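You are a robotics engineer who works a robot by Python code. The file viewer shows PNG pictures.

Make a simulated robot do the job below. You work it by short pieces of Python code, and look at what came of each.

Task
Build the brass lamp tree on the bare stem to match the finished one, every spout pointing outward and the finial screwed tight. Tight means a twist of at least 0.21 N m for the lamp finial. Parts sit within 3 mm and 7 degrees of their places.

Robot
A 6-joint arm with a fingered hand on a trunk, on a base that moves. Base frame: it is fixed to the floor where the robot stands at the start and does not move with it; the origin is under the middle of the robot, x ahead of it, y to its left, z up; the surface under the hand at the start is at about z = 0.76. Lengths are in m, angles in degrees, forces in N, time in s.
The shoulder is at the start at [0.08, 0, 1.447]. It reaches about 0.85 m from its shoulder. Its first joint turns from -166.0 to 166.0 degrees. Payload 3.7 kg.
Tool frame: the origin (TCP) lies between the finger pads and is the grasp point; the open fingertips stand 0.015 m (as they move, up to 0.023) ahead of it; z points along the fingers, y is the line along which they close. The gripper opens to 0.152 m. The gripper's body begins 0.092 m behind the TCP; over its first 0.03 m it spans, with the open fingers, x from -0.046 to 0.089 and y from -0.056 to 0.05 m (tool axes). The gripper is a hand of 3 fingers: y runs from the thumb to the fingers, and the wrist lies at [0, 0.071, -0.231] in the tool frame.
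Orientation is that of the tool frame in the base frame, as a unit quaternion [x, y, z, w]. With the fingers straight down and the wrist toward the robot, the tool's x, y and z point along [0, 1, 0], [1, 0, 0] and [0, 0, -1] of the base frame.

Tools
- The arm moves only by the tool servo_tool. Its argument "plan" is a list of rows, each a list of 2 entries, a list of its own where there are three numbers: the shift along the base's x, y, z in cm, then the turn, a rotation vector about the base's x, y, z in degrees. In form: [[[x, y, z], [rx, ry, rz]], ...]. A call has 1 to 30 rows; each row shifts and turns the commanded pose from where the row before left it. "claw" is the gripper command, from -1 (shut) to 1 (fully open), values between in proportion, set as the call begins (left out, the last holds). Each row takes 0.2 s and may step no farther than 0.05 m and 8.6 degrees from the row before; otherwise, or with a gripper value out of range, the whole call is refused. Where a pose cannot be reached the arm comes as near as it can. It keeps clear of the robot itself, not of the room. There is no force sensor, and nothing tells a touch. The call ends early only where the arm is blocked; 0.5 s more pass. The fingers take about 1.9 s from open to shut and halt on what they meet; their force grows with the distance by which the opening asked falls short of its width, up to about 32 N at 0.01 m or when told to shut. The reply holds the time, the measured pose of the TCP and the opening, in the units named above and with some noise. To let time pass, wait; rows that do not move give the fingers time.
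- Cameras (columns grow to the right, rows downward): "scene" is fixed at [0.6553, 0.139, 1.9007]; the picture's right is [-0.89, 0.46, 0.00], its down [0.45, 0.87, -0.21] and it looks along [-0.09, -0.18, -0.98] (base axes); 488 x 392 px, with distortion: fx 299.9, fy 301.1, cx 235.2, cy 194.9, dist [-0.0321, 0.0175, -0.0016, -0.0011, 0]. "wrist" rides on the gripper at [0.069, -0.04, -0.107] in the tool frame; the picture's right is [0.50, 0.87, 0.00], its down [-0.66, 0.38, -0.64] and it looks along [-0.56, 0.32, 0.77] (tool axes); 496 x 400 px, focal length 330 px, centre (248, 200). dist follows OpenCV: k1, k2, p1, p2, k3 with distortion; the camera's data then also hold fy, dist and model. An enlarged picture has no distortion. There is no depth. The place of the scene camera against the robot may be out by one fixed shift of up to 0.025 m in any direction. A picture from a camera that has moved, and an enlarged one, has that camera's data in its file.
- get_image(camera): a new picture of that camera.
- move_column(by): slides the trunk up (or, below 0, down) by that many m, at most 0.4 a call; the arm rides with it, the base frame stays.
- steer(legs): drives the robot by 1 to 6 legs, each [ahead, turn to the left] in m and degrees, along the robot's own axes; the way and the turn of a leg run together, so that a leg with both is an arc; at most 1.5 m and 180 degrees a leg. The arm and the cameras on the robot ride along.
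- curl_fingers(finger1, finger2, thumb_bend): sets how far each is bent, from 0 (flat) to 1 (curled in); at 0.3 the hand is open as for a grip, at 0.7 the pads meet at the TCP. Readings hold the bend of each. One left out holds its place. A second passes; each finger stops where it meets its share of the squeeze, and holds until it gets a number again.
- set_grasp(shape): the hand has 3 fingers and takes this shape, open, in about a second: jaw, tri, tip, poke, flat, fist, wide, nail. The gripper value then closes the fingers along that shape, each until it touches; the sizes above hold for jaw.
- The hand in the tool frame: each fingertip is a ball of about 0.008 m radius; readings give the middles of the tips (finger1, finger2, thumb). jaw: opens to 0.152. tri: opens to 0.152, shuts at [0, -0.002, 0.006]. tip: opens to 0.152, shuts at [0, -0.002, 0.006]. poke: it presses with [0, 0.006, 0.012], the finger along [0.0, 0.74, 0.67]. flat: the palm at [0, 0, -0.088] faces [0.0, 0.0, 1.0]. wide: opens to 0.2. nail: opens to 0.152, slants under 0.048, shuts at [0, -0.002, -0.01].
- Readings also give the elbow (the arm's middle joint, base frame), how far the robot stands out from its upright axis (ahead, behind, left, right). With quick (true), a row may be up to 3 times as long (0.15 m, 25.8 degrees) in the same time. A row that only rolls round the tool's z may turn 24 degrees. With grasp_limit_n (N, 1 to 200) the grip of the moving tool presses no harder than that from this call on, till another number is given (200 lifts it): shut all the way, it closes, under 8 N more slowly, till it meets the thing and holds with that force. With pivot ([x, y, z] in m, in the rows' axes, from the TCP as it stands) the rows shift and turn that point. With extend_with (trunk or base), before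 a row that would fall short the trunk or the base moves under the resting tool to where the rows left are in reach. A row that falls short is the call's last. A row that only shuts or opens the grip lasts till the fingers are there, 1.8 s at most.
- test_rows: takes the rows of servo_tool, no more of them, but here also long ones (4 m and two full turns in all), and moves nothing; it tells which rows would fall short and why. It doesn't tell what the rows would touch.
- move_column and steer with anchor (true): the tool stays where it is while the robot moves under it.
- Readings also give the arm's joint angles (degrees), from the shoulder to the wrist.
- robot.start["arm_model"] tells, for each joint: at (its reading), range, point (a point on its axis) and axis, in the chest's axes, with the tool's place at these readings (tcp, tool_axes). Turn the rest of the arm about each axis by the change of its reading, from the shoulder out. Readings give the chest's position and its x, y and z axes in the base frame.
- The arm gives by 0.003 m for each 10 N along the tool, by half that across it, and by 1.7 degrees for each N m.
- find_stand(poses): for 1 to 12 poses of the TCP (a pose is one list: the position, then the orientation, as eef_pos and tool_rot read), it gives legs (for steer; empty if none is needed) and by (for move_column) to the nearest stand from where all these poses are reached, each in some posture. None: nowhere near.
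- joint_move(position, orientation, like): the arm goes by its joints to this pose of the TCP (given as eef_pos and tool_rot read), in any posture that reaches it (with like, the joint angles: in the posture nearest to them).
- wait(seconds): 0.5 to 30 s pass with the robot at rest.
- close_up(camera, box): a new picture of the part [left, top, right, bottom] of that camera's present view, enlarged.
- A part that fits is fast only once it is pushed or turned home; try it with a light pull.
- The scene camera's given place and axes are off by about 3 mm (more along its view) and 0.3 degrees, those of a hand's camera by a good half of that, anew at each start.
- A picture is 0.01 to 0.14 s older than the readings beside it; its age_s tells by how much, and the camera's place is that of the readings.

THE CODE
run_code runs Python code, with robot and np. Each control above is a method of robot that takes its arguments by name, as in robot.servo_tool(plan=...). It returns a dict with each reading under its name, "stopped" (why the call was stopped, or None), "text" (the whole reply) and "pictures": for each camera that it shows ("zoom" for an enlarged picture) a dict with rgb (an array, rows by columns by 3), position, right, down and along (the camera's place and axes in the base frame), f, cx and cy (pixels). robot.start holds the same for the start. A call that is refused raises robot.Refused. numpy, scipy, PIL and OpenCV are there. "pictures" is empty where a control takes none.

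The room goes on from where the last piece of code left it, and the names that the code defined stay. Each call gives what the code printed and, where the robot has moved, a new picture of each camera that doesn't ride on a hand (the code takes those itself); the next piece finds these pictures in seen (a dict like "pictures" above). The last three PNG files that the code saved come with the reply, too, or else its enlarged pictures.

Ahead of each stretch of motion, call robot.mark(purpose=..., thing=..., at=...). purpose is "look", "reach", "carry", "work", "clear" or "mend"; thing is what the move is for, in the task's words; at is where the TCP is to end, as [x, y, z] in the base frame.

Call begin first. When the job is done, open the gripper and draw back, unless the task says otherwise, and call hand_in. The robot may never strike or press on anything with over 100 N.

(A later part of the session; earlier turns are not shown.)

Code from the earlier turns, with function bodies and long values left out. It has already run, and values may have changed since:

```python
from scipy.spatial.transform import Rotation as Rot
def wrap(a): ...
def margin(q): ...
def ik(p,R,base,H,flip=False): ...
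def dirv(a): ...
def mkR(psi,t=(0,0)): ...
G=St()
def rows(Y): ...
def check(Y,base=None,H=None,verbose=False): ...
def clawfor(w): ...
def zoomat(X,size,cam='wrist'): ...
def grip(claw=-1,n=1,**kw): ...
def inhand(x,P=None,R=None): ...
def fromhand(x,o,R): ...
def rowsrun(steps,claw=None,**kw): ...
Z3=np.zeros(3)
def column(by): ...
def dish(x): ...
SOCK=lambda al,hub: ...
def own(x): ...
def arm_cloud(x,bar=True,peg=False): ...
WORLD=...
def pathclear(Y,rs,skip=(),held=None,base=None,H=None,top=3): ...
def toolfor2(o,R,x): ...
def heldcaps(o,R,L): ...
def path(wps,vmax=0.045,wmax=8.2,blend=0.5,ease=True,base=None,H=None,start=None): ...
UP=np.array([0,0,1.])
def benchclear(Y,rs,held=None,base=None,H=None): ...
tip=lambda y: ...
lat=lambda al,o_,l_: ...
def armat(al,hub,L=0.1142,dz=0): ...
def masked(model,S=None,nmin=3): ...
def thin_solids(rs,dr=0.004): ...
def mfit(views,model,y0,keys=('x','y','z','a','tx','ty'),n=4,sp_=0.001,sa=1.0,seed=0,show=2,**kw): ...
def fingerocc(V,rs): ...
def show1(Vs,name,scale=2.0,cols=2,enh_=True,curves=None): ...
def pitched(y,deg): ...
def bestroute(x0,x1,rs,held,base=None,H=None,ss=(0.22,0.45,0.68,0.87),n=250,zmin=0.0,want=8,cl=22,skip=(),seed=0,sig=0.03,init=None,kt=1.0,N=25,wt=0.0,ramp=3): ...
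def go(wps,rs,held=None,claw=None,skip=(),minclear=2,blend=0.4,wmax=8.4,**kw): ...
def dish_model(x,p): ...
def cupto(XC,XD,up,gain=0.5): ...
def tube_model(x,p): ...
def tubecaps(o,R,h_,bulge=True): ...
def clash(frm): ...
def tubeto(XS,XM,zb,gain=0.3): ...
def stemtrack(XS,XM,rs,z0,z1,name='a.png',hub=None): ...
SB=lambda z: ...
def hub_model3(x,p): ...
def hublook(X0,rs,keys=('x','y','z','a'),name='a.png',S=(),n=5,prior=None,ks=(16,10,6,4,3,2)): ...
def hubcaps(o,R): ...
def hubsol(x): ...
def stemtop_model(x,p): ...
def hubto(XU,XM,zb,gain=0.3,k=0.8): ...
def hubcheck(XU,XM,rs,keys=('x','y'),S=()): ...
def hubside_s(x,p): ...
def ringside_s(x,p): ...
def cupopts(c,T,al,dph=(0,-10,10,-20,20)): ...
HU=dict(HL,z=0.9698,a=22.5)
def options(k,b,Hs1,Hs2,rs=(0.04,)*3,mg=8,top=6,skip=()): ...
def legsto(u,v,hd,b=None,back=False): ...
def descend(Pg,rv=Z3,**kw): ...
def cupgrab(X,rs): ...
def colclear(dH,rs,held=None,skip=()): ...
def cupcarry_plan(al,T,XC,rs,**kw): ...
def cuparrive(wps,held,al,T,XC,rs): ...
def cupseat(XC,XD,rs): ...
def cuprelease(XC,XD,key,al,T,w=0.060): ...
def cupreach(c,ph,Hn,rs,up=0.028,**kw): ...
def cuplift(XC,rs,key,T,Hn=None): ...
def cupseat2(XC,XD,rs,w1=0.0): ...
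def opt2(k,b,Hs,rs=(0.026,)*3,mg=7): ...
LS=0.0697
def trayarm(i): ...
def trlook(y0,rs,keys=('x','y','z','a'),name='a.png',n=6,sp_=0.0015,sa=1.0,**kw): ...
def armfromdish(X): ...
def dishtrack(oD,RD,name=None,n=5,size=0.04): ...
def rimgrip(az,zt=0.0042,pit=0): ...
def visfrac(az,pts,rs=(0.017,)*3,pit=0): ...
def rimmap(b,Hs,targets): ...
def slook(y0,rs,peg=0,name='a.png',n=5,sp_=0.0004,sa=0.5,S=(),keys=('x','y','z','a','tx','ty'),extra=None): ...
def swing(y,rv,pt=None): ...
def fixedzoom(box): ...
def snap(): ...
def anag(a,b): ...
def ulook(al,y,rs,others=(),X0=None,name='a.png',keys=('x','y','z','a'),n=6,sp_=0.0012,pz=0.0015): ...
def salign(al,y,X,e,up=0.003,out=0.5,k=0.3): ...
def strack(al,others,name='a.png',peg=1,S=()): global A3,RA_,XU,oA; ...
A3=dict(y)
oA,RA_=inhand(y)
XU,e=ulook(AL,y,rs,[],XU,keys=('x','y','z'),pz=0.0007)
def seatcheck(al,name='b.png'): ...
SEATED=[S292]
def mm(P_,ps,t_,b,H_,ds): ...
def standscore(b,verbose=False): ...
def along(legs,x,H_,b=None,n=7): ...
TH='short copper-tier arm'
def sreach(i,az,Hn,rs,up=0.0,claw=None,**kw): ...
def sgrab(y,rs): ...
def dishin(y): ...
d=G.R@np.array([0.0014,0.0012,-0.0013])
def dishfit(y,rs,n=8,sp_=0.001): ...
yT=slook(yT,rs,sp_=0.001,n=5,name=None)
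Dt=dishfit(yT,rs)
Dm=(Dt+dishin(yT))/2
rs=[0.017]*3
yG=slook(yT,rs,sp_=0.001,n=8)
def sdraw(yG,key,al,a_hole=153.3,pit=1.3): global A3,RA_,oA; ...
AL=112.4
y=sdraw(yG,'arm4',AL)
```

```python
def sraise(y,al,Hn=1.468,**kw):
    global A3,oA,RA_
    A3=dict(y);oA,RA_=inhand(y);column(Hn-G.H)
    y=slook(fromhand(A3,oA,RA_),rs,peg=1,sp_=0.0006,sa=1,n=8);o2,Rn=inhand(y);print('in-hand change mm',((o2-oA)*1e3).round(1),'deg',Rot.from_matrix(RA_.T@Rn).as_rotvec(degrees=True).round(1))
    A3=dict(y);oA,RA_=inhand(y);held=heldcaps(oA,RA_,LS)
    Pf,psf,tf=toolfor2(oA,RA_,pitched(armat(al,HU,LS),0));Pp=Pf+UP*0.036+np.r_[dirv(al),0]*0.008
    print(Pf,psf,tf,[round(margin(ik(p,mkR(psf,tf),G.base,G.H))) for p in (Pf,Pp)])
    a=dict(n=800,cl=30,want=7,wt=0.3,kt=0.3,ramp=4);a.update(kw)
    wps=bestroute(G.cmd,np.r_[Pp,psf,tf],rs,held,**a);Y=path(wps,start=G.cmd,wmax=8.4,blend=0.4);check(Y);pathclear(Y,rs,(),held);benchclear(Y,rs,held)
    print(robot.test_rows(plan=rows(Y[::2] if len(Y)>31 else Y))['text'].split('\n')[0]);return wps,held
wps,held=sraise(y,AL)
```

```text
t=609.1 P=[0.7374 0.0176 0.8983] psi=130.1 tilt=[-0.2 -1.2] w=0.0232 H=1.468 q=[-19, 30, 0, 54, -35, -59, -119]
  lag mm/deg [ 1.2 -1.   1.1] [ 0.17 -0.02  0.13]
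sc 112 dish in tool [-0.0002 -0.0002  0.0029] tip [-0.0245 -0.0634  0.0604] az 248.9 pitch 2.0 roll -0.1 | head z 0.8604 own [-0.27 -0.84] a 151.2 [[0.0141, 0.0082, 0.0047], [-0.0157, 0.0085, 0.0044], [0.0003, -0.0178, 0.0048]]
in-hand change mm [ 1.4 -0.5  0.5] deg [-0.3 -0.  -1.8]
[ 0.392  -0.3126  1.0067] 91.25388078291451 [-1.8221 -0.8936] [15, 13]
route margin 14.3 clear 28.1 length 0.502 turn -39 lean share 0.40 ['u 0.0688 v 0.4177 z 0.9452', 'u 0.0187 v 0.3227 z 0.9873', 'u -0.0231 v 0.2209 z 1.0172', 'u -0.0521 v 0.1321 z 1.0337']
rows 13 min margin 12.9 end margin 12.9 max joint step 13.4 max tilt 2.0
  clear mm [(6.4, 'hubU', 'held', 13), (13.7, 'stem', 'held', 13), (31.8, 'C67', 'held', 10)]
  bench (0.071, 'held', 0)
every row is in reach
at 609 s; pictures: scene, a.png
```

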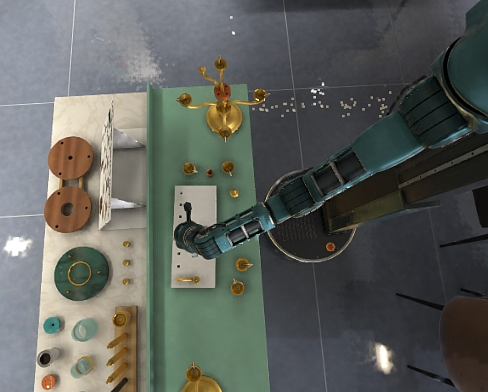

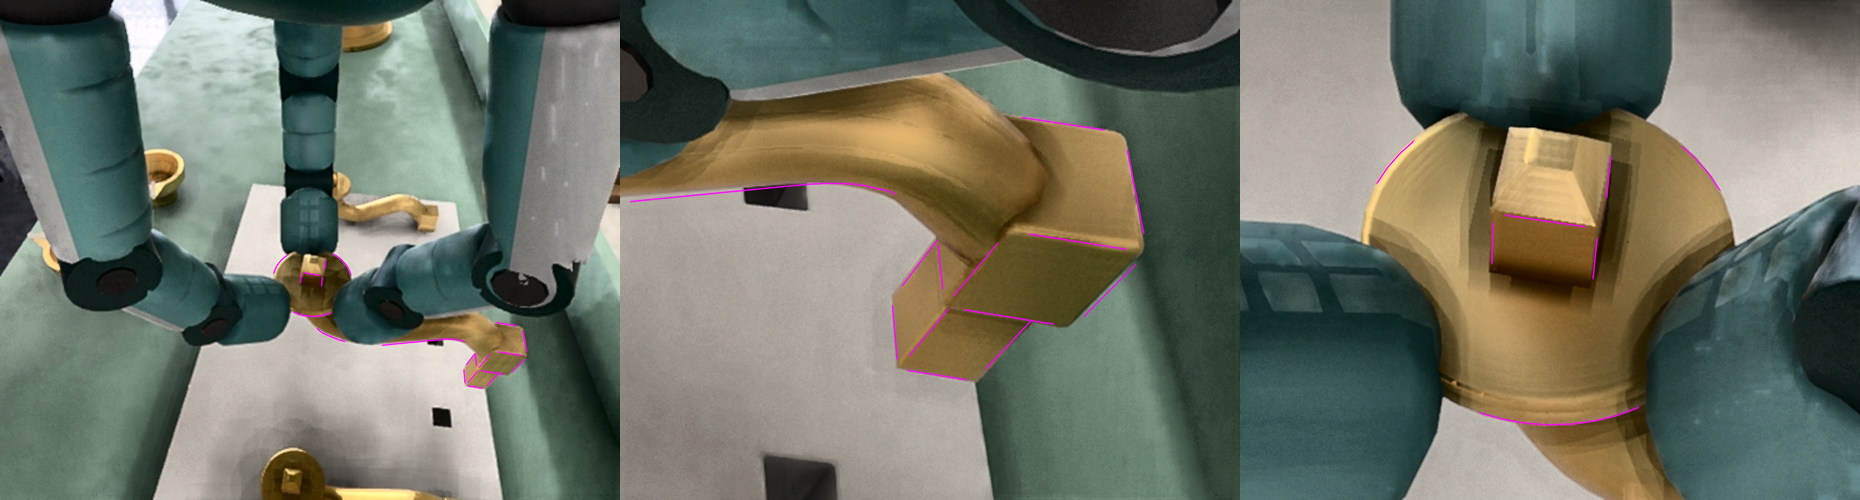

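```python
def sarrive(wps,held,al):
    global A3,oA,RA_,XU
    go(wps,rs,held)
    y=slook(fromhand(A3,oA,RA_),rs,peg=1,sp_=0.0005,sa=0.7,n=8,name=None);o2,Rn=inhand(y);print('in-hand change mm',((o2-oA)*1e3).round(1),'deg',Rot.from_matrix(RA_.T@Rn).as_rotvec(degrees=True).round(1))
    if np.linalg.norm(o2-oA)<0.0012: oA=(oA+o2)/2;RA_=Rot.from_matrix([RA_,Rn]).mean().as_matrix()
    else: oA,RA_=o2,Rn
    y=fromhand(A3,oA,RA_);A3=dict(y)
    XU,e=ulook(al,y,rs,SEATED,n=14,sp_=0.0025);return y,e
y,e=sarrive(wps,held,AL)
```

```text
rows 13 min margin 12.9 end margin 12.9 max joint step 13.4 max tilt 2.0
  clear mm [(6.4, 'hubU', 'held', 13), (13.7, 'stem', 'held', 13), (31.8, 'C67', 'held', 10)]
t=612.4 P=[ 0.3893 -0.3066  1.0438] psi=91.3 tilt=[-1.8 -0.8] w=0.0232 H=1.468 q=[43, 13, 0, 113, -16, -87, -159]
  lag mm/deg [ 0.2 -1.5  0.5] [-0.04  0.05  0.13]
sc 152 dish in tool [-0.0006 -0.0002  0.0032] tip [-0.0239 -0.0635  0.0609] az 249.8 pitch 2.3 roll 0.0 | head z 1.0064 own [-0.12 -0.26] a 111.5 [[0.0141, 0.0082, 0.0047], [-0.0157, 0.0085, 0.0044], [0.0003, -0.0178, 0.0048]]
in-hand change mm [ 0.6 -0.2  0.5] deg [-0.2 -0.3 -0.9]
   78 {'x': 0.4264, 'y': -0.3954, 'z': 0.9696, 'a': 21.6}
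   78 {'x': 0.4265, 'y': -0.3954, 'z': 0.9694, 'a': 21.5}
scene minus wrist mm [ 0.1 -0.7  0.2]   out 6.0 left 1.1 up 16.0 roll,pitch [-0.02 -0.14] yaw err 0.4
at 612 s; pictures: scene, a.png
```

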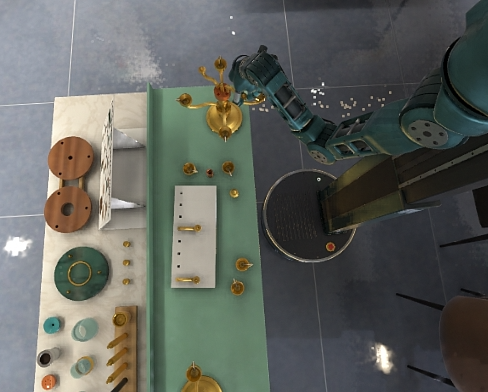

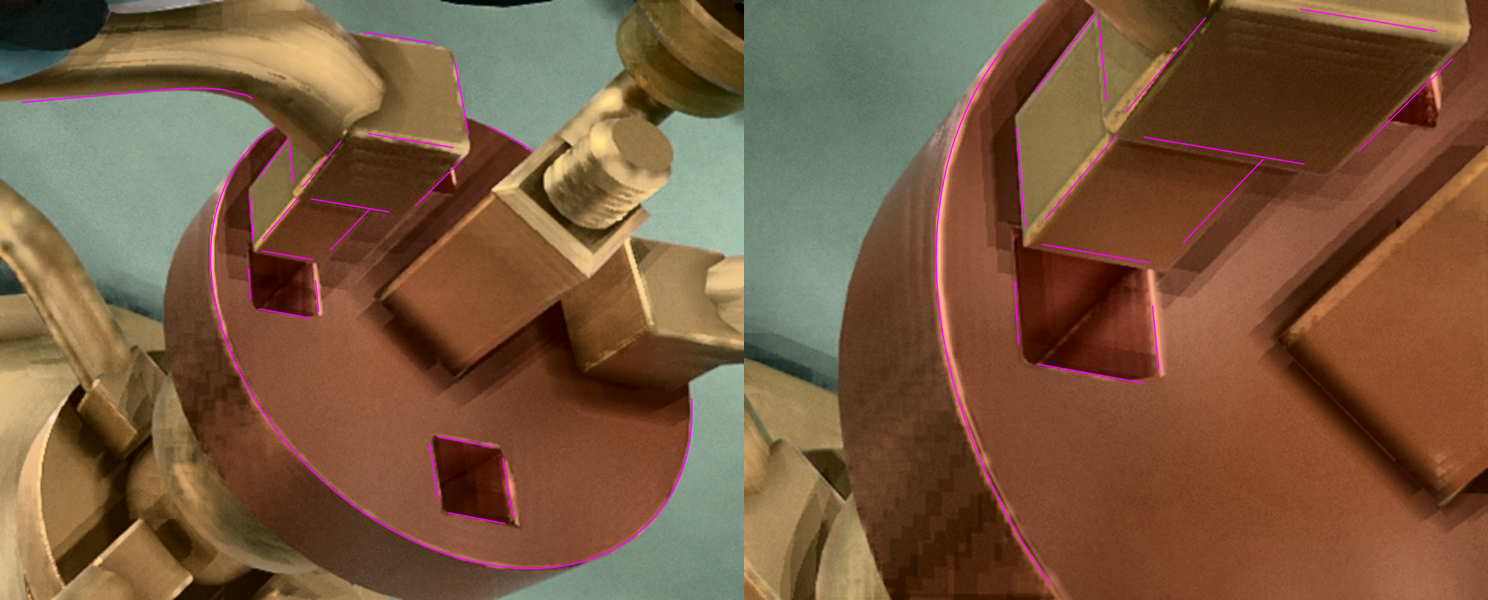

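```python
salign(AL,y,XU,e,up=0.002,out=1.0)
y,e=strack(AL,SEATED)
los=tip(y)-G.W['position'];print('sight line out,left per mm down',los[:2]@dirv(AL)/-los[2],los[:2]@dirv(AL+90)/-los[2])
```

```text
t=613.7 P=[ 0.3922 -0.3109  1.0323] psi=90.9 tilt=[-1.2 -0.5] w=0.0231 H=1.468 q=[43, 14, 0, 110, -16, -85, -158]
  cmd [ 0.3927 -0.3107  1.0299 90.8326 -1.2068 -0.5771] lag mm [-1.  -0.3  1.5]
sc 155 dish in tool [-0.0002 -0.0003  0.0029] tip [-0.0237 -0.0634  0.0607] az 249.7 pitch 2.4 roll 0.1 | head z 0.9942 own [-0.1  -1.02] a 111.3 [[0.0141, 0.0082, 0.0047], [-0.0157, 0.0085, 0.0044], [0.0003, -0.0178, 0.0048]]
in-hand change mm [ 0.5 -0.1  0.1] deg [-0.2 -0.2 -0.3]
   66 {'x': 0.4253, 'y': -0.396, 'z': 0.9703}
   63 {'x': 0.4256, 'y': -0.3962, 'z': 0.9698}
scene minus wrist mm [ 1.2 -0.  -0.5]   out 1.9 left -0.4 up 2.8 roll,pitch [-0.1  -1.02] yaw err -0.3
as carried   out 1.8 left -0.8 up 3.0 roll,pitch [ 0.07 -0.81] yaw err 0.1
sight line out,left per mm down -0.3588267420256058 -0.46829737629296836
at 614 s; pictures: scene, a.png
```

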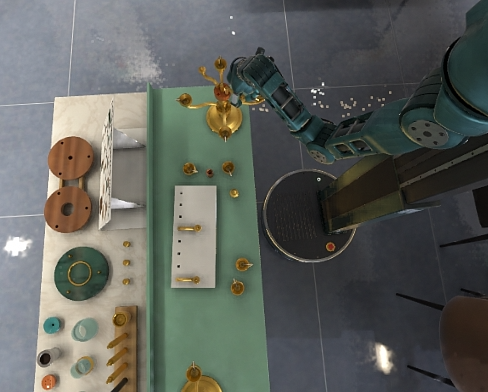

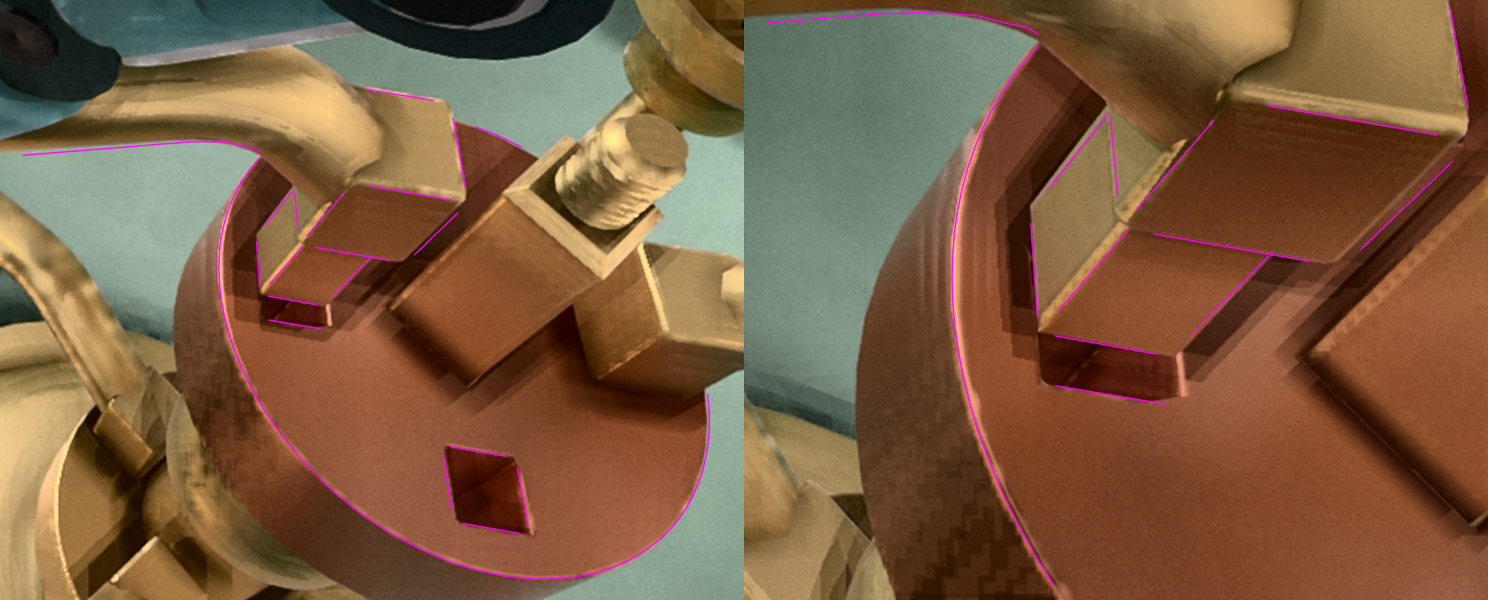

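```python
o2,Rn=inhand(y);oA=(oA+o2)/2;RA_=Rot.from_matrix([RA_,Rn]).mean().as_matrix();A3=fromhand(A3,oA,RA_)
robot.mark(purpose='work',thing=TH,at=[float(v) for v in G.cmd[:3]-UP*0.023])
rowsrun([(lat(AL,-0.8,0.4)-UP*0.001,Z3),(lat(AL,-0.4,0)-UP*0.002,Z3),(lat(AL,-0.2,0)-UP*0.002,Z3),(-UP*0.0015,Z3)])
y,e=strack(AL,SEATED)
```

```text
t=615.0 P=[ 0.3927 -0.3116  1.0243] psi=90.9 tilt=[-1.3 -0.6] w=0.023 H=1.468 q=[43, 13, 0, 109, -16, -84, -158]
  cmd [ 0.3928 -0.3121  1.0234 90.8326 -1.2068 -0.5771] lag mm [-0.4  0.3  1.1]
sc 114 dish in tool [ 0.0004 -0.0003  0.0019] tip [-0.0233 -0.0641  0.059 ] az 249.5 pitch 1.7 roll -0.1 | head z 0.9880 own [ 0.05 -0.32] a 111.4 [[0.0141, 0.0082, 0.0047], [-0.0157, 0.0085, 0.0044], [0.0003, -0.0178, 0.0048]]
in-hand change mm [ 0.7 -0.5 -1.7] deg [ 0.1  0.5 -0. ]
   69 {'x': 0.4253, 'y': -0.3956, 'z': 0.9692}
   58 {'x': 0.4256, 'y': -0.3959, 'z': 0.9685}
scene minus wrist mm [ 1.3 -0.5  0.6]   out 0.1 left 0.1 up -2.2 roll,pitch [ 0.05 -0.32] yaw err -0.1
as carried   out 0.5 left -0.8 up -3.9 roll,pitch [-0.09 -0.84] yaw err -0.1
at 615 s; pictures: scene, a.png
```

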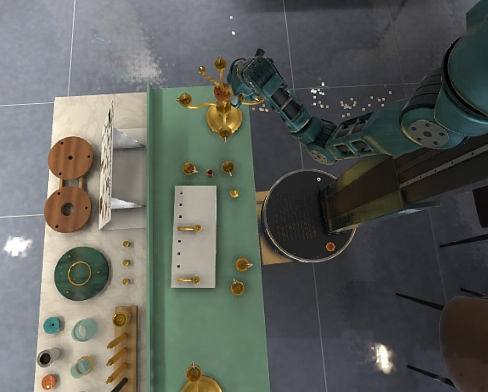

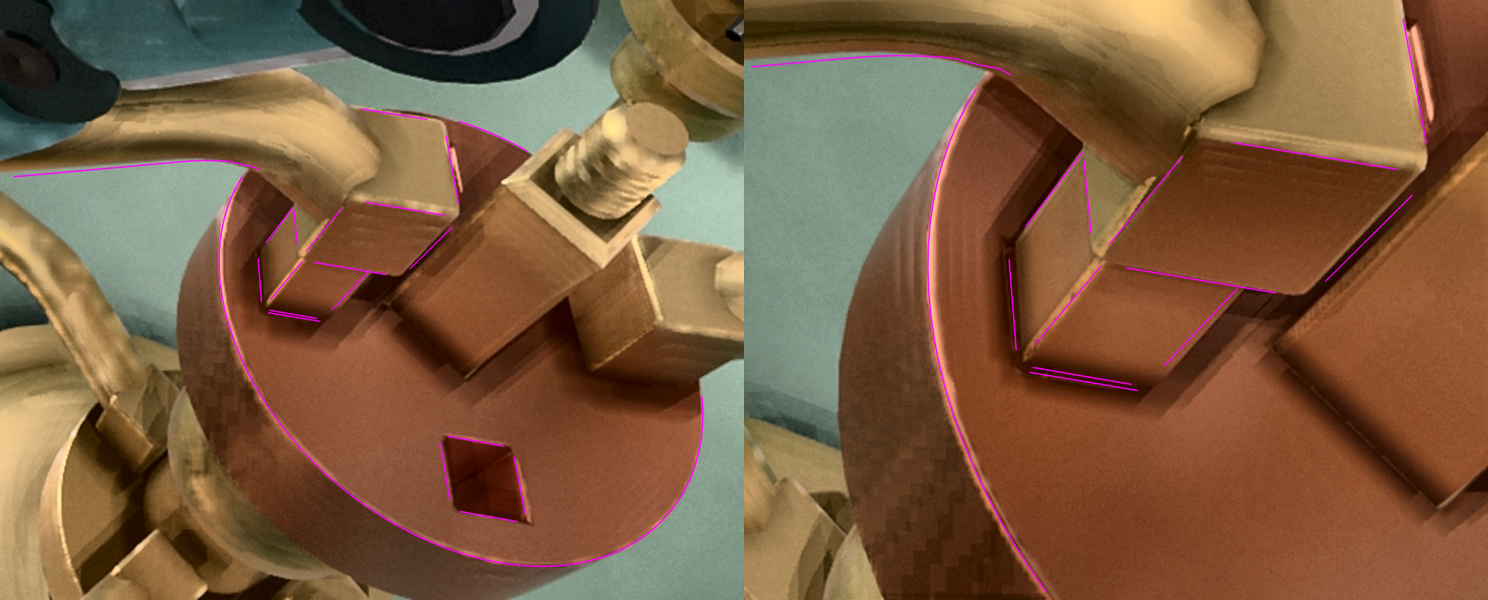

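```python
A3=dict(y);oA,RA_=inhand(y)
rv=np.r_[dirv(AL+90),0]*(-0.8);d=swing(y,rv,SOCK(AL,XU))+lat(AL,0.7,0.3);print(d)
rowsrun([(d*0.6-UP*0.0008,rv*0.6),(d*0.4-UP*0.002,rv*0.4),(-UP*0.003,Z3),(-UP*0.0022,Z3)])
y,e=strack(AL,SEATED)
```

```text
[-0.0002 -0.0002  0.001 ]
t=616.4 P=[ 0.3931 -0.3142  1.0162] psi=90.9 tilt=[-0.5 -0.4] w=0.0232 H=1.468 q=[43, 13, 0, 107, -16, -83, -158]
  cmd [ 0.3926 -0.3123  1.0164 90.8321 -0.4672 -0.2722] lag mm [-0.7 -1.9 -0.6]
sc 128 dish in tool [ 0.0006 -0.0005  0.0016] tip [-0.023  -0.0631  0.0599] az 249.3 pitch 2.8 roll -0.0 | head z 0.9779 own [-0.13 -2.22] a 111.6 [[0.0141, 0.0082, 0.0047], [-0.0157, 0.0085, 0.0044], [0.0003, -0.0178, 0.0048]]
in-hand change mm [0.2 0.6 0.9] deg [-0.1 -1.1  0.2]
   72 {'x': 0.4256, 'y': -0.3971, 'z': 0.9694}
   70 {'x': 0.4256, 'y': -0.3971, 'z': 0.9695}
scene minus wrist mm [0.9 1.  0.4]   out 0.9 left 0.4 up -12.4 roll,pitch [-0.13 -2.22] yaw err 0.0
as carried   out -0.1 left 0.4 up -11.5 roll,pitch [-0.03 -1.15] yaw err -0.1
at 616 s; pictures: scene, a.png
```

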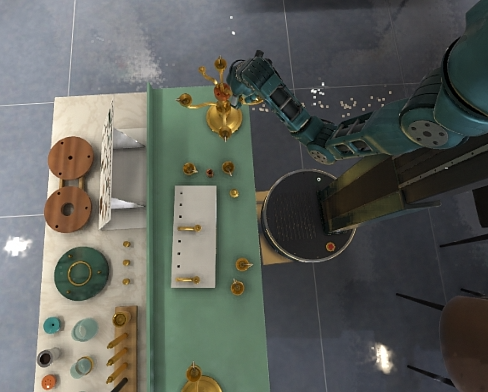

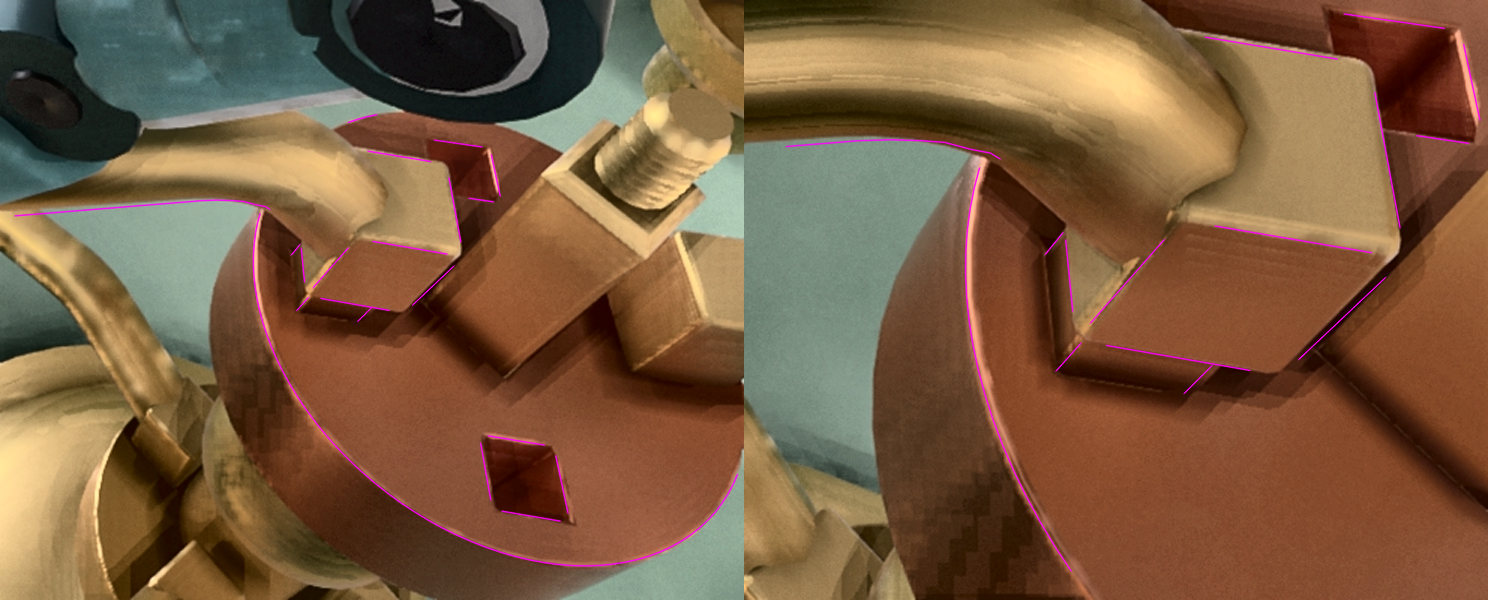

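```python
A3=dict(y);oA,RA_=inhand(y)
rowsrun([(-UP*0.002+lat(AL,0.3,0),Z3),(-UP*0.0036,Z3),(-UP*0.0036,Z3),(-UP*0.0018,Z3)])
y,e=strack(AL,SEATED,peg=0)
```

```text
t=617.7 P=[ 0.3924 -0.3128  1.0066] psi=90.8 tilt=[-0.7 -0.5] w=0.0232 H=1.468 q=[43, 13, 0, 106, -17, -81, -157]
  cmd [ 0.3925 -0.312   1.0054 90.8321 -0.4672 -0.2722] lag mm [ 0.  -0.3  1.1]
sc 104 dish in tool [0.     0.     0.0027] tip [-0.0237 -0.0645  0.0589] az 250.2 pitch 1.0 roll 0.4 | head z 0.9696 own [-0.63 -0.21] a 110.7 [[0.0141, 0.0082, 0.0047], [-0.0157, 0.0085, 0.0044], [0.0003, -0.0178, 0.0048]]
in-hand change mm [-0.3 -0.8 -1. ] deg [-0.5  1.8 -0.8]
   83 {'x': 0.4242, 'y': -0.3965, 'z': 0.9698}
   81 {'x': 0.4242, 'y': -0.3965, 'z': 0.9698}
scene minus wrist mm [2.3 0.4 0. ]   out -0.3 left -0.6 up -21.2 roll,pitch [-0.63 -0.21] yaw err -0.9
as carried   out 1.2 left -0.5 up -22.2 roll,pitch [-0.17 -2.03] yaw err -0.0
at 618 s; pictures: scene, a.png
```

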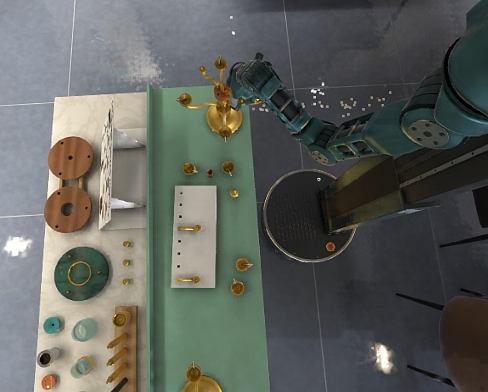

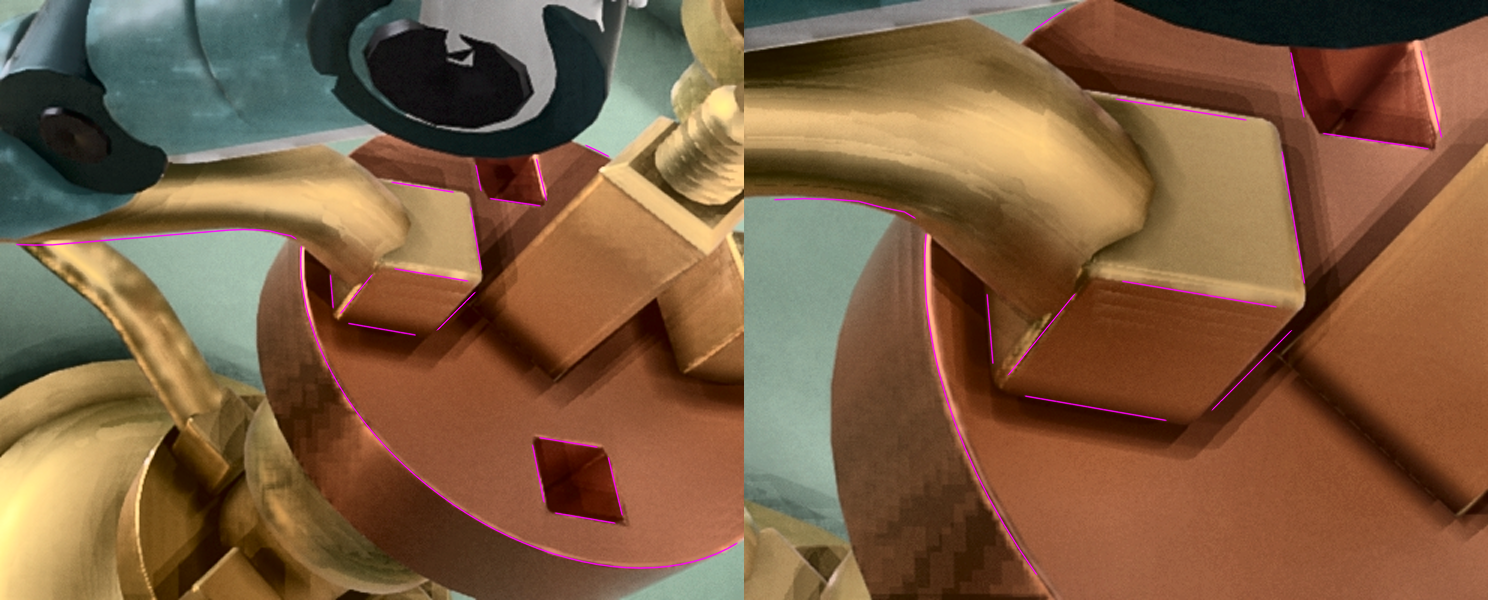

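```python
def srelease(al,key,w=0.040):
    global rs,SEATED
    robot.mark(purpose='clear',thing=TH,at=[float(v) for v in G.cmd[:3]+UP*0.03])
    grip(clawfor(w),n=2);rs=[w/2+0.008]*3
    y=seatcheck(al);S_=armat(al,HU,LS);SEATED=SEATED+[S_];WORLD[key]=arm_cloud(S_);return y
srelease(AL,'S112');
```

```text
t=619.0 P=[ 0.3924 -0.3129  1.0065] psi=90.9 tilt=[-0.7 -0.5] w=0.0415 H=1.468 q=[43, 13, 0, 106, -16, -81, -157]
tips [[0.0253, 0.0137, 0.0061], [-0.0241, 0.0135, 0.0069], [-0.0011, -0.0275, 0.0053]] bend [0.6, 0.6, 0.59]
   90 {'x': 0.4265, 'y': -0.3964}
   87 {'z': 0.9706, 'a': 112.1, 'tx': -2.1, 'ty': 0.6}
   84 {'z': 0.9706, 'a': 112.1, 'tx': -2.1, 'ty': 0.4}
head above hub 0.8 mm [1.32 1.75]
at 619 s; pictures: scene
```

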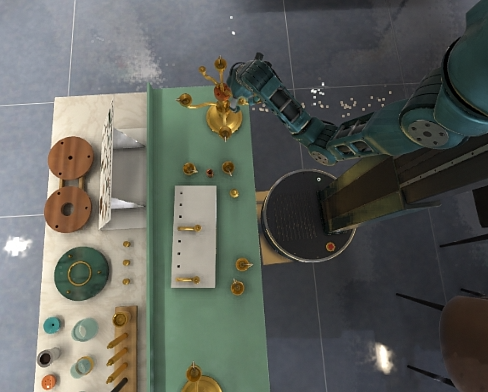

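```python
yT=sreach(7,248,1.30,rs,up=0.028,claw=None);Dt=dishfit(yT,rs);print('by kinematics',G.P[2]-0.8177)
```

```text
route margin 12.1 clear 44.4 length 0.626 turn 41 lean share 0.56 ['u -0.0067 v 0.1839 z 1.0744', 'u 0.0480 v 0.3176 z 1.0806', 'u 0.0973 v 0.4536 z 1.0631', 'u 0.1218 v 0.5650 z 1.0373']
rows 17 min margin 12.2 end margin 33.9 max joint step 10.3 max tilt 1.0
  clear mm [(6.1, 'S112', 'tht', 1), (38.5, 'stem', 'thm', 1), (41.1, 'hubU', 'tht', 1)]
t=622.9 P=[0.799  0.14   1.0166] psi=131.6 tilt=[-0.3  0.1] w=0.0415 H=1.468 q=[-33, 47, 0, 48, -36, -76, -116]
  lag mm/deg [-0.9  0.8  0.8] [ 0.15 -0.34  0.03]
  column clear [(19.2, 'arm7', 'tht', 1)]
t=625.4 P=[0.798  0.1424 0.8494] psi=131.5 tilt=[-0.1  0.1] w=0.0415 H=1.301 q=[-33, 47, 0, 49, -36, -76, -116]
  lag mm/deg [-1.3  1.1  1.1] [ 0.04 -0.01  0.07]
   102 {'x': 0.8613, 'y': 0.1107, 'z': 0.7864, 'a': 154.1}
   101 {'x': 0.8616, 'y': 0.1109, 'z': 0.7859, 'a': 154.1}
in tool: neck [-0.001  -0.0041  0.043 ] dish [ 0.0002 -0.0013  0.029 ] head [-0.0267 -0.0657  0.063 ] az 247.3 pitch -0.0 roll 0.1 [[0.0253, 0.0137, 0.0061], [-0.0241, 0.0135, 0.0069], [-0.0011, -0.0275, 0.0053]]
sc 130 dish in tool [-0.0016  0.      0.0335] tip [-0.0281 -0.0674  0.0849] az 248.9 pitch -2.9 roll 0.5 | head z 0.7855 own [-0.34  2.87] a 152.5 [[0.0253, 0.0137, 0.0061], [-0.0241, 0.0135, 0.0069], [-0.0011, -0.0275, 0.0053]]
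dish alone sc 43 [ 0.0002 -0.0008  0.0301] z 0.8193
by kinematics 0.03171022662457401
at 625 s; pictures: scene, a.png
```

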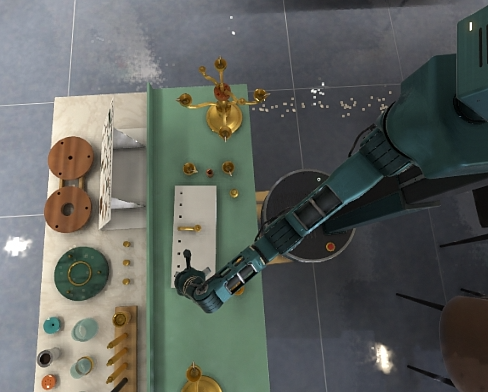

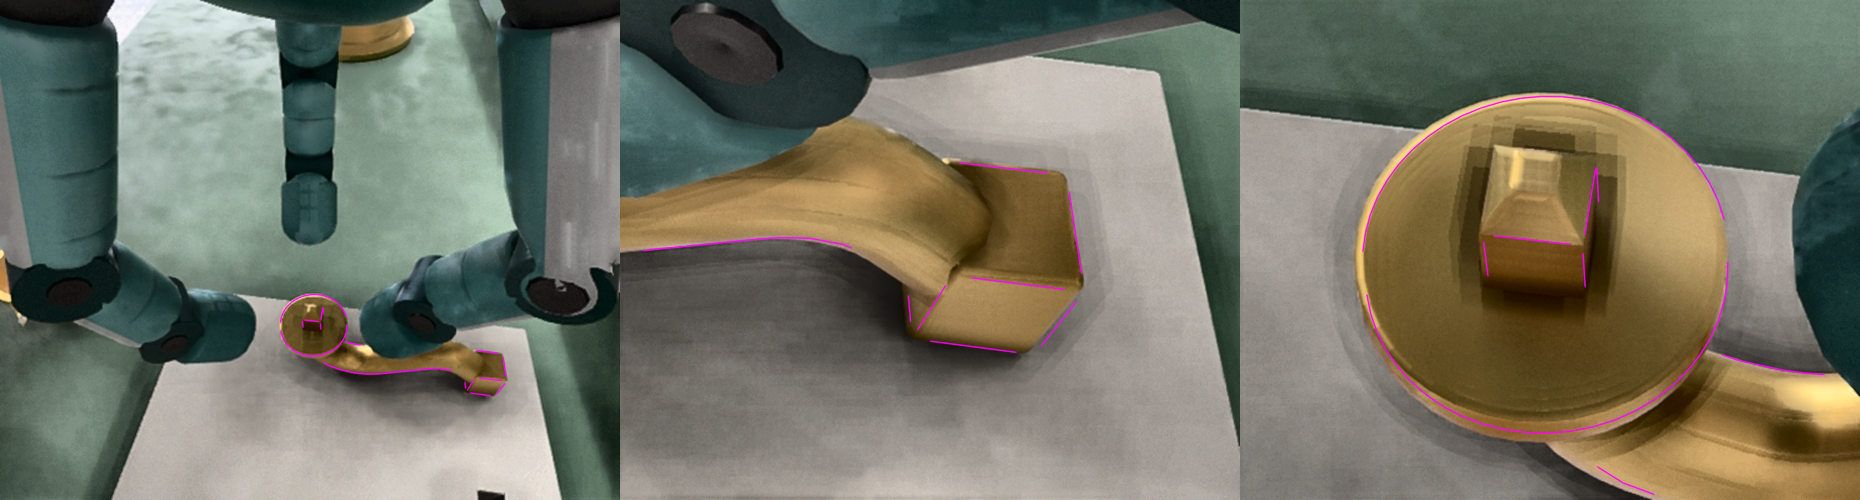

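```python
def aimfor(az): return np.r_[np.array([0,0.0013])+0.0011*dirv(az),0.0046]
def sdown(yT,Dt,az):
    global rs
    aim=aimfor(az);descend(G.P+G.R@(Dt-aim),claw=clawfor(0.035));rs=[0.0255]*3
    return scheck(yT,az)
def scheck(yT,az):
    yT=slook(yT,rs,sp_=0.001,n=8);D2=dishfit(yT,rs);zk=G.P[2]-0.8177;Dm=(D2+dishin(yT))/2;Dm[2]=(2*Dm[2]+zk)/3
    er=Dm-aimfor(az);print('kinematic depth %.4f'%zk,'off aim mm',(er*1e3).round(1),'toward head %.1f'%(er[:2]@dirv(az)*1e3));return yT,er
yT,er=sdown(yT,np.array([-0.0003,-0.0006,0.031]),248)
```

```text
t=626.6 P=[0.7986 0.1405 0.8215] psi=131.4 tilt=[-0.2  0.1] w=0.0348 H=1.301 q=[-33, 47, 0, 41, -37, -71, -112]
  cmd [  0.7989   0.1407   0.8227 131.4507  -0.1248   0.046 ] lag mm [-0.2 -0.7 -0.9]
sc 92 dish in tool [-0.0017 -0.0002  0.0049] tip [-0.0262 -0.0673  0.0577] az 246.9 pitch -1.7 roll -3.9 | head z 0.7847 own [4.1  1.67] a 154.4 [[0.0214, 0.0128, 0.0066], [-0.0222, 0.0125, 0.0057], [-0.0001, -0.0263, 0.0057]]
dish alone sc 36 [ 0.0009 -0.0015  0.0021] z 0.8194
kinematic depth 0.0038 off aim mm [ 0.  -1.2 -1. ] toward head 1.1
at 627 s; pictures: scene, a.png
```

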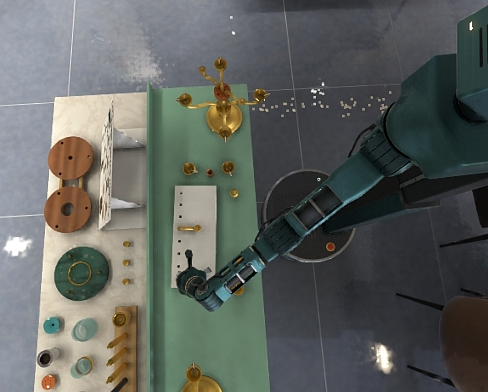

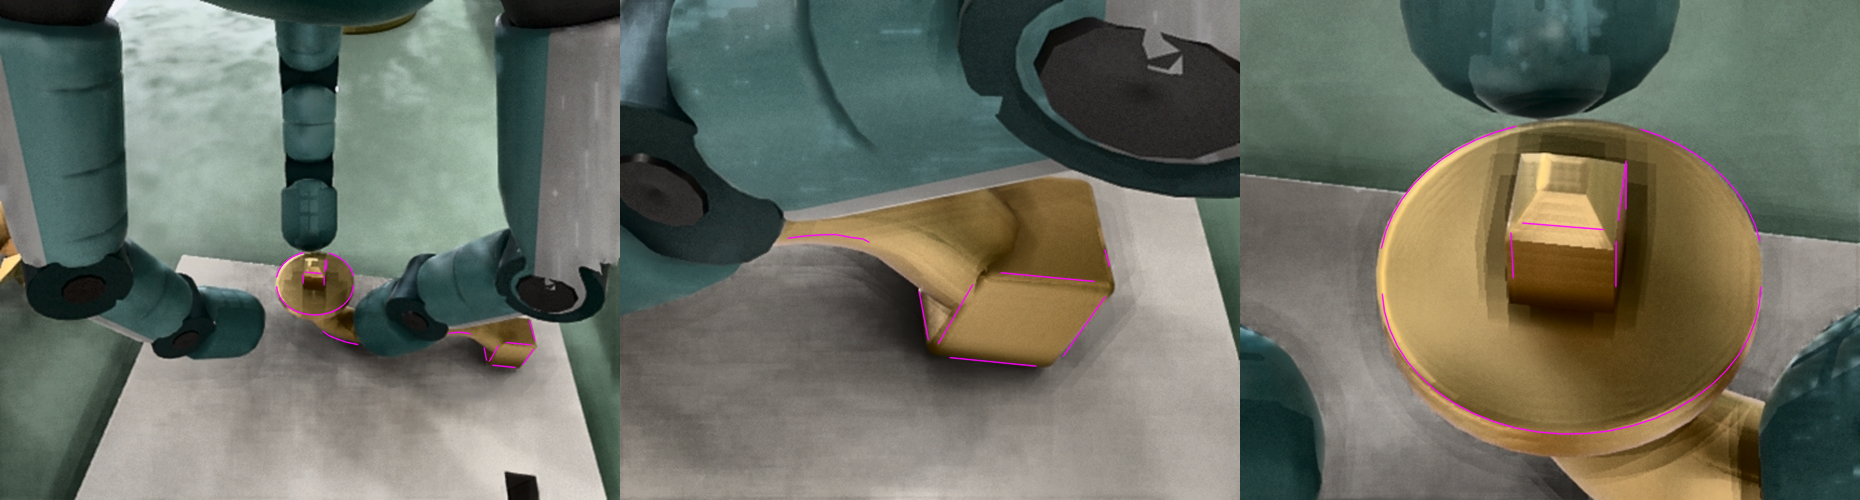

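```python
def dishfit2(y,rs,a=153.6,name='a.png',n=12):
    y0=pitched(dict(y,a=a,tx=0,ty=0),1.6);N=dish(y);Zd=fingerocc(zoomat(N,0.042),rs);m=masked(dish_model,thin_solids(rs,0.003))
    X=mfit([Zd],m,dict(x=N[0],y=N[1],z=N[2],a=y0['a'],tx=y0['tx'],ty=y0['ty']),keys=('x','y','z'),n=n,sp_=0.0012,ks=(16,10,6,4,3,2),show=3)
    o=inhand(X)[0];print('dish in tool',o.round(4),'z %.4f'%X['z'],'own',own(y0))
    if name: show1([Zd,Zd],name,curves=[m(X,Zd),[]],scale=1.5)
    return o,armfromdish(X)
Dt,yT=dishfit2(yT,rs);print((Dt-aimfor(248))*1e3)
```

```text
56 {'x': 0.7995, 'y': 0.1401, 'z': 0.8175}
   56 {'x': 0.7995, 'y': 0.1401, 'z': 0.8175}
   56 {'x': 0.7995, 'y': 0.1401, 'z': 0.8175}
dish in tool [-0.0004 -0.0008  0.004 ] z 0.8175 own [-0.   1.6]
[ 0.031  -1.1259 -0.5643]
at 627 s; pictures: a.png
```

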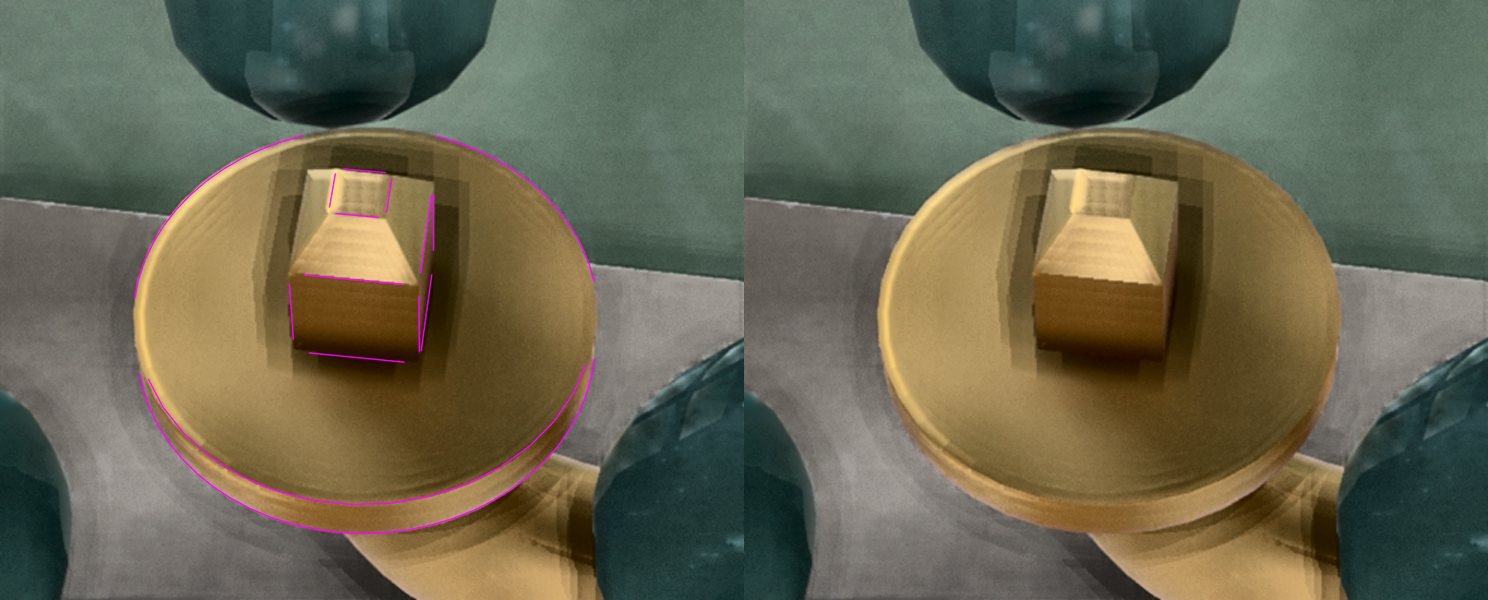

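```python
r=rowsrun([(UP*0.0004,Z3)]+[(Z3,Z3)]*4,claw=-1,grasp_limit_n=24);rs=[0.017]*3
yG=slook(yT,rs,sp_=0.001,n=8);print([round(np.hypot(*t_[:2]),4) for t_ in r['fingertips']])
```

```text
t=628.5 P=[0.7997 0.1424 0.823 ] psi=131.5 tilt=[-0.1 -0.1] w=0.021 H=1.301 q=[-33, 47, 0, 41, -37, -71, -112]
  cmd [  0.7989   0.1407   0.8231 131.4507  -0.1248   0.046 ] lag mm [ 1.   1.2 -0.6]
sc 84 dish in tool [ 0.0004 -0.0007  0.0032] tip [-0.0256 -0.0661  0.0572] az 249.2 pitch -0.8 roll 1.2 | head z 0.7870 own [-1.06  0.9 ] a 152.3 [[0.0132, 0.0086, 0.0055], [-0.0162, 0.0091, 0.006], [-0.0002, -0.0191, 0.0065]]
[np.float64(0.0158), np.float64(0.0186), np.float64(0.0191)]
at 629 s; pictures: scene, a.png
```

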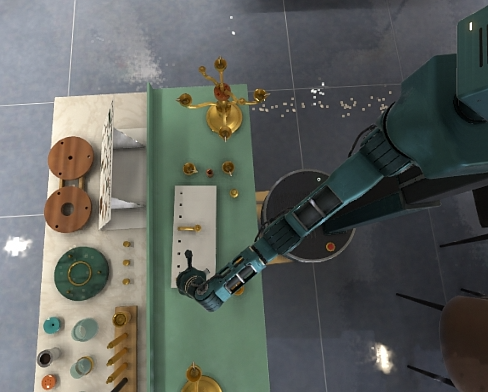

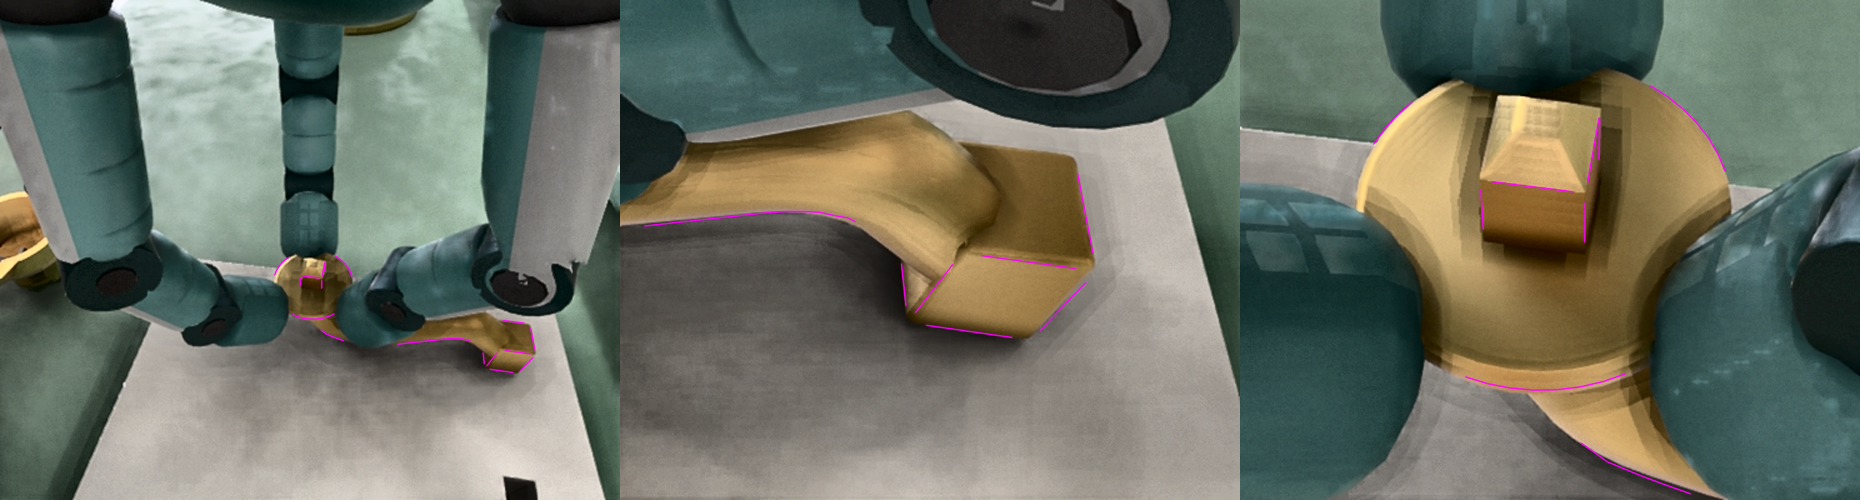

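```python
AL=202.4;y=sdraw(yG,'arm7',AL,pit=1.6)
o2,Rn=inhand(y);assert np.linalg.norm(o2-oA)<0.0042 and y['z']>0.792 and sum(np.hypot(*t_[:2]) for t_ in G.last['fingertips'])>0.049
wps,held=sraise(y,AL,want=6,wt=0.15,kt=0.6,n=1200)
```

```text
t=630.0 P=[0.7995 0.1419 0.8322] psi=131.6 tilt=[-0.7 -0.2] w=0.0214 H=1.300 q=[-33, 47, 0, 44, -37, -73, -114]
  cmd [  0.7987   0.1413   0.8331 131.45    -1.107   -0.2293] lag mm [ 0.2  0.4 -1.1]
sc 101 dish in tool [ 0.0007 -0.0009  0.0026] tip [-0.0252 -0.0643  0.059 ] az 248.6 pitch 1.2 roll 1.0 | head z 0.7947 own [-0.49 -0.77] a 153.0 [[0.0141, 0.0082, 0.0051], [-0.0162, 0.0091, 0.006], [-0.0002, -0.0191, 0.0065]]
in-hand change mm [0.2 1.1 1.8] deg [ 0.2 -2.   0.6]
t=632.6 P=[0.7991 0.1402 0.9992] psi=131.4 tilt=[-0.9 -0.1] w=0.0211 H=1.468 q=[-33, 47, 0, 44, -37, -73, -113]
  lag mm/deg [-0.2 -0.7 -1.3] [0.01 0.31 0.16]
sc 140 dish in tool [ 0.0006 -0.0008  0.0031] tip [-0.0227 -0.065   0.0598] az 250.3 pitch 1.4 roll 0.2 | head z 0.9610 own [ 0.51 -0.9 ] a 151.2 [[0.0141, 0.0082, 0.0051], [-0.0162, 0.0091, 0.006], [-0.0002, -0.0191, 0.0065]]
in-hand change mm [ 2.2 -0.7  0.8] deg [ 0.7 -0.2 -1.7]
[ 0.3424 -0.4298  1.0069] 182.67154151248087 [ 0.3453 -1.3849] [20, 14]
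route margin 6.4 clear 24.0 length 0.826 turn -309 lean share 0.30 ['u 0.1412 v 0.3833 z 1.0073', 'u 0.1471 v 0.1912 z 0.9875', 'u 0.1170 v 0.0870 z 1.0198', 'u 0.0585 v 0.0093 z 1.0604']
rows 39 min margin 6.3 end margin 14.3 max joint step 7.7 max tilt 16.0
  clear mm [(-13.3, 'stem', 'held', 38), (4.2, 'S292', 'held', 38), (6.4, 'hubU', 'held', 39)]
  bench (0.146, 'held', 19)
every row is in reach
at 633 s; pictures: scene, a.png
```

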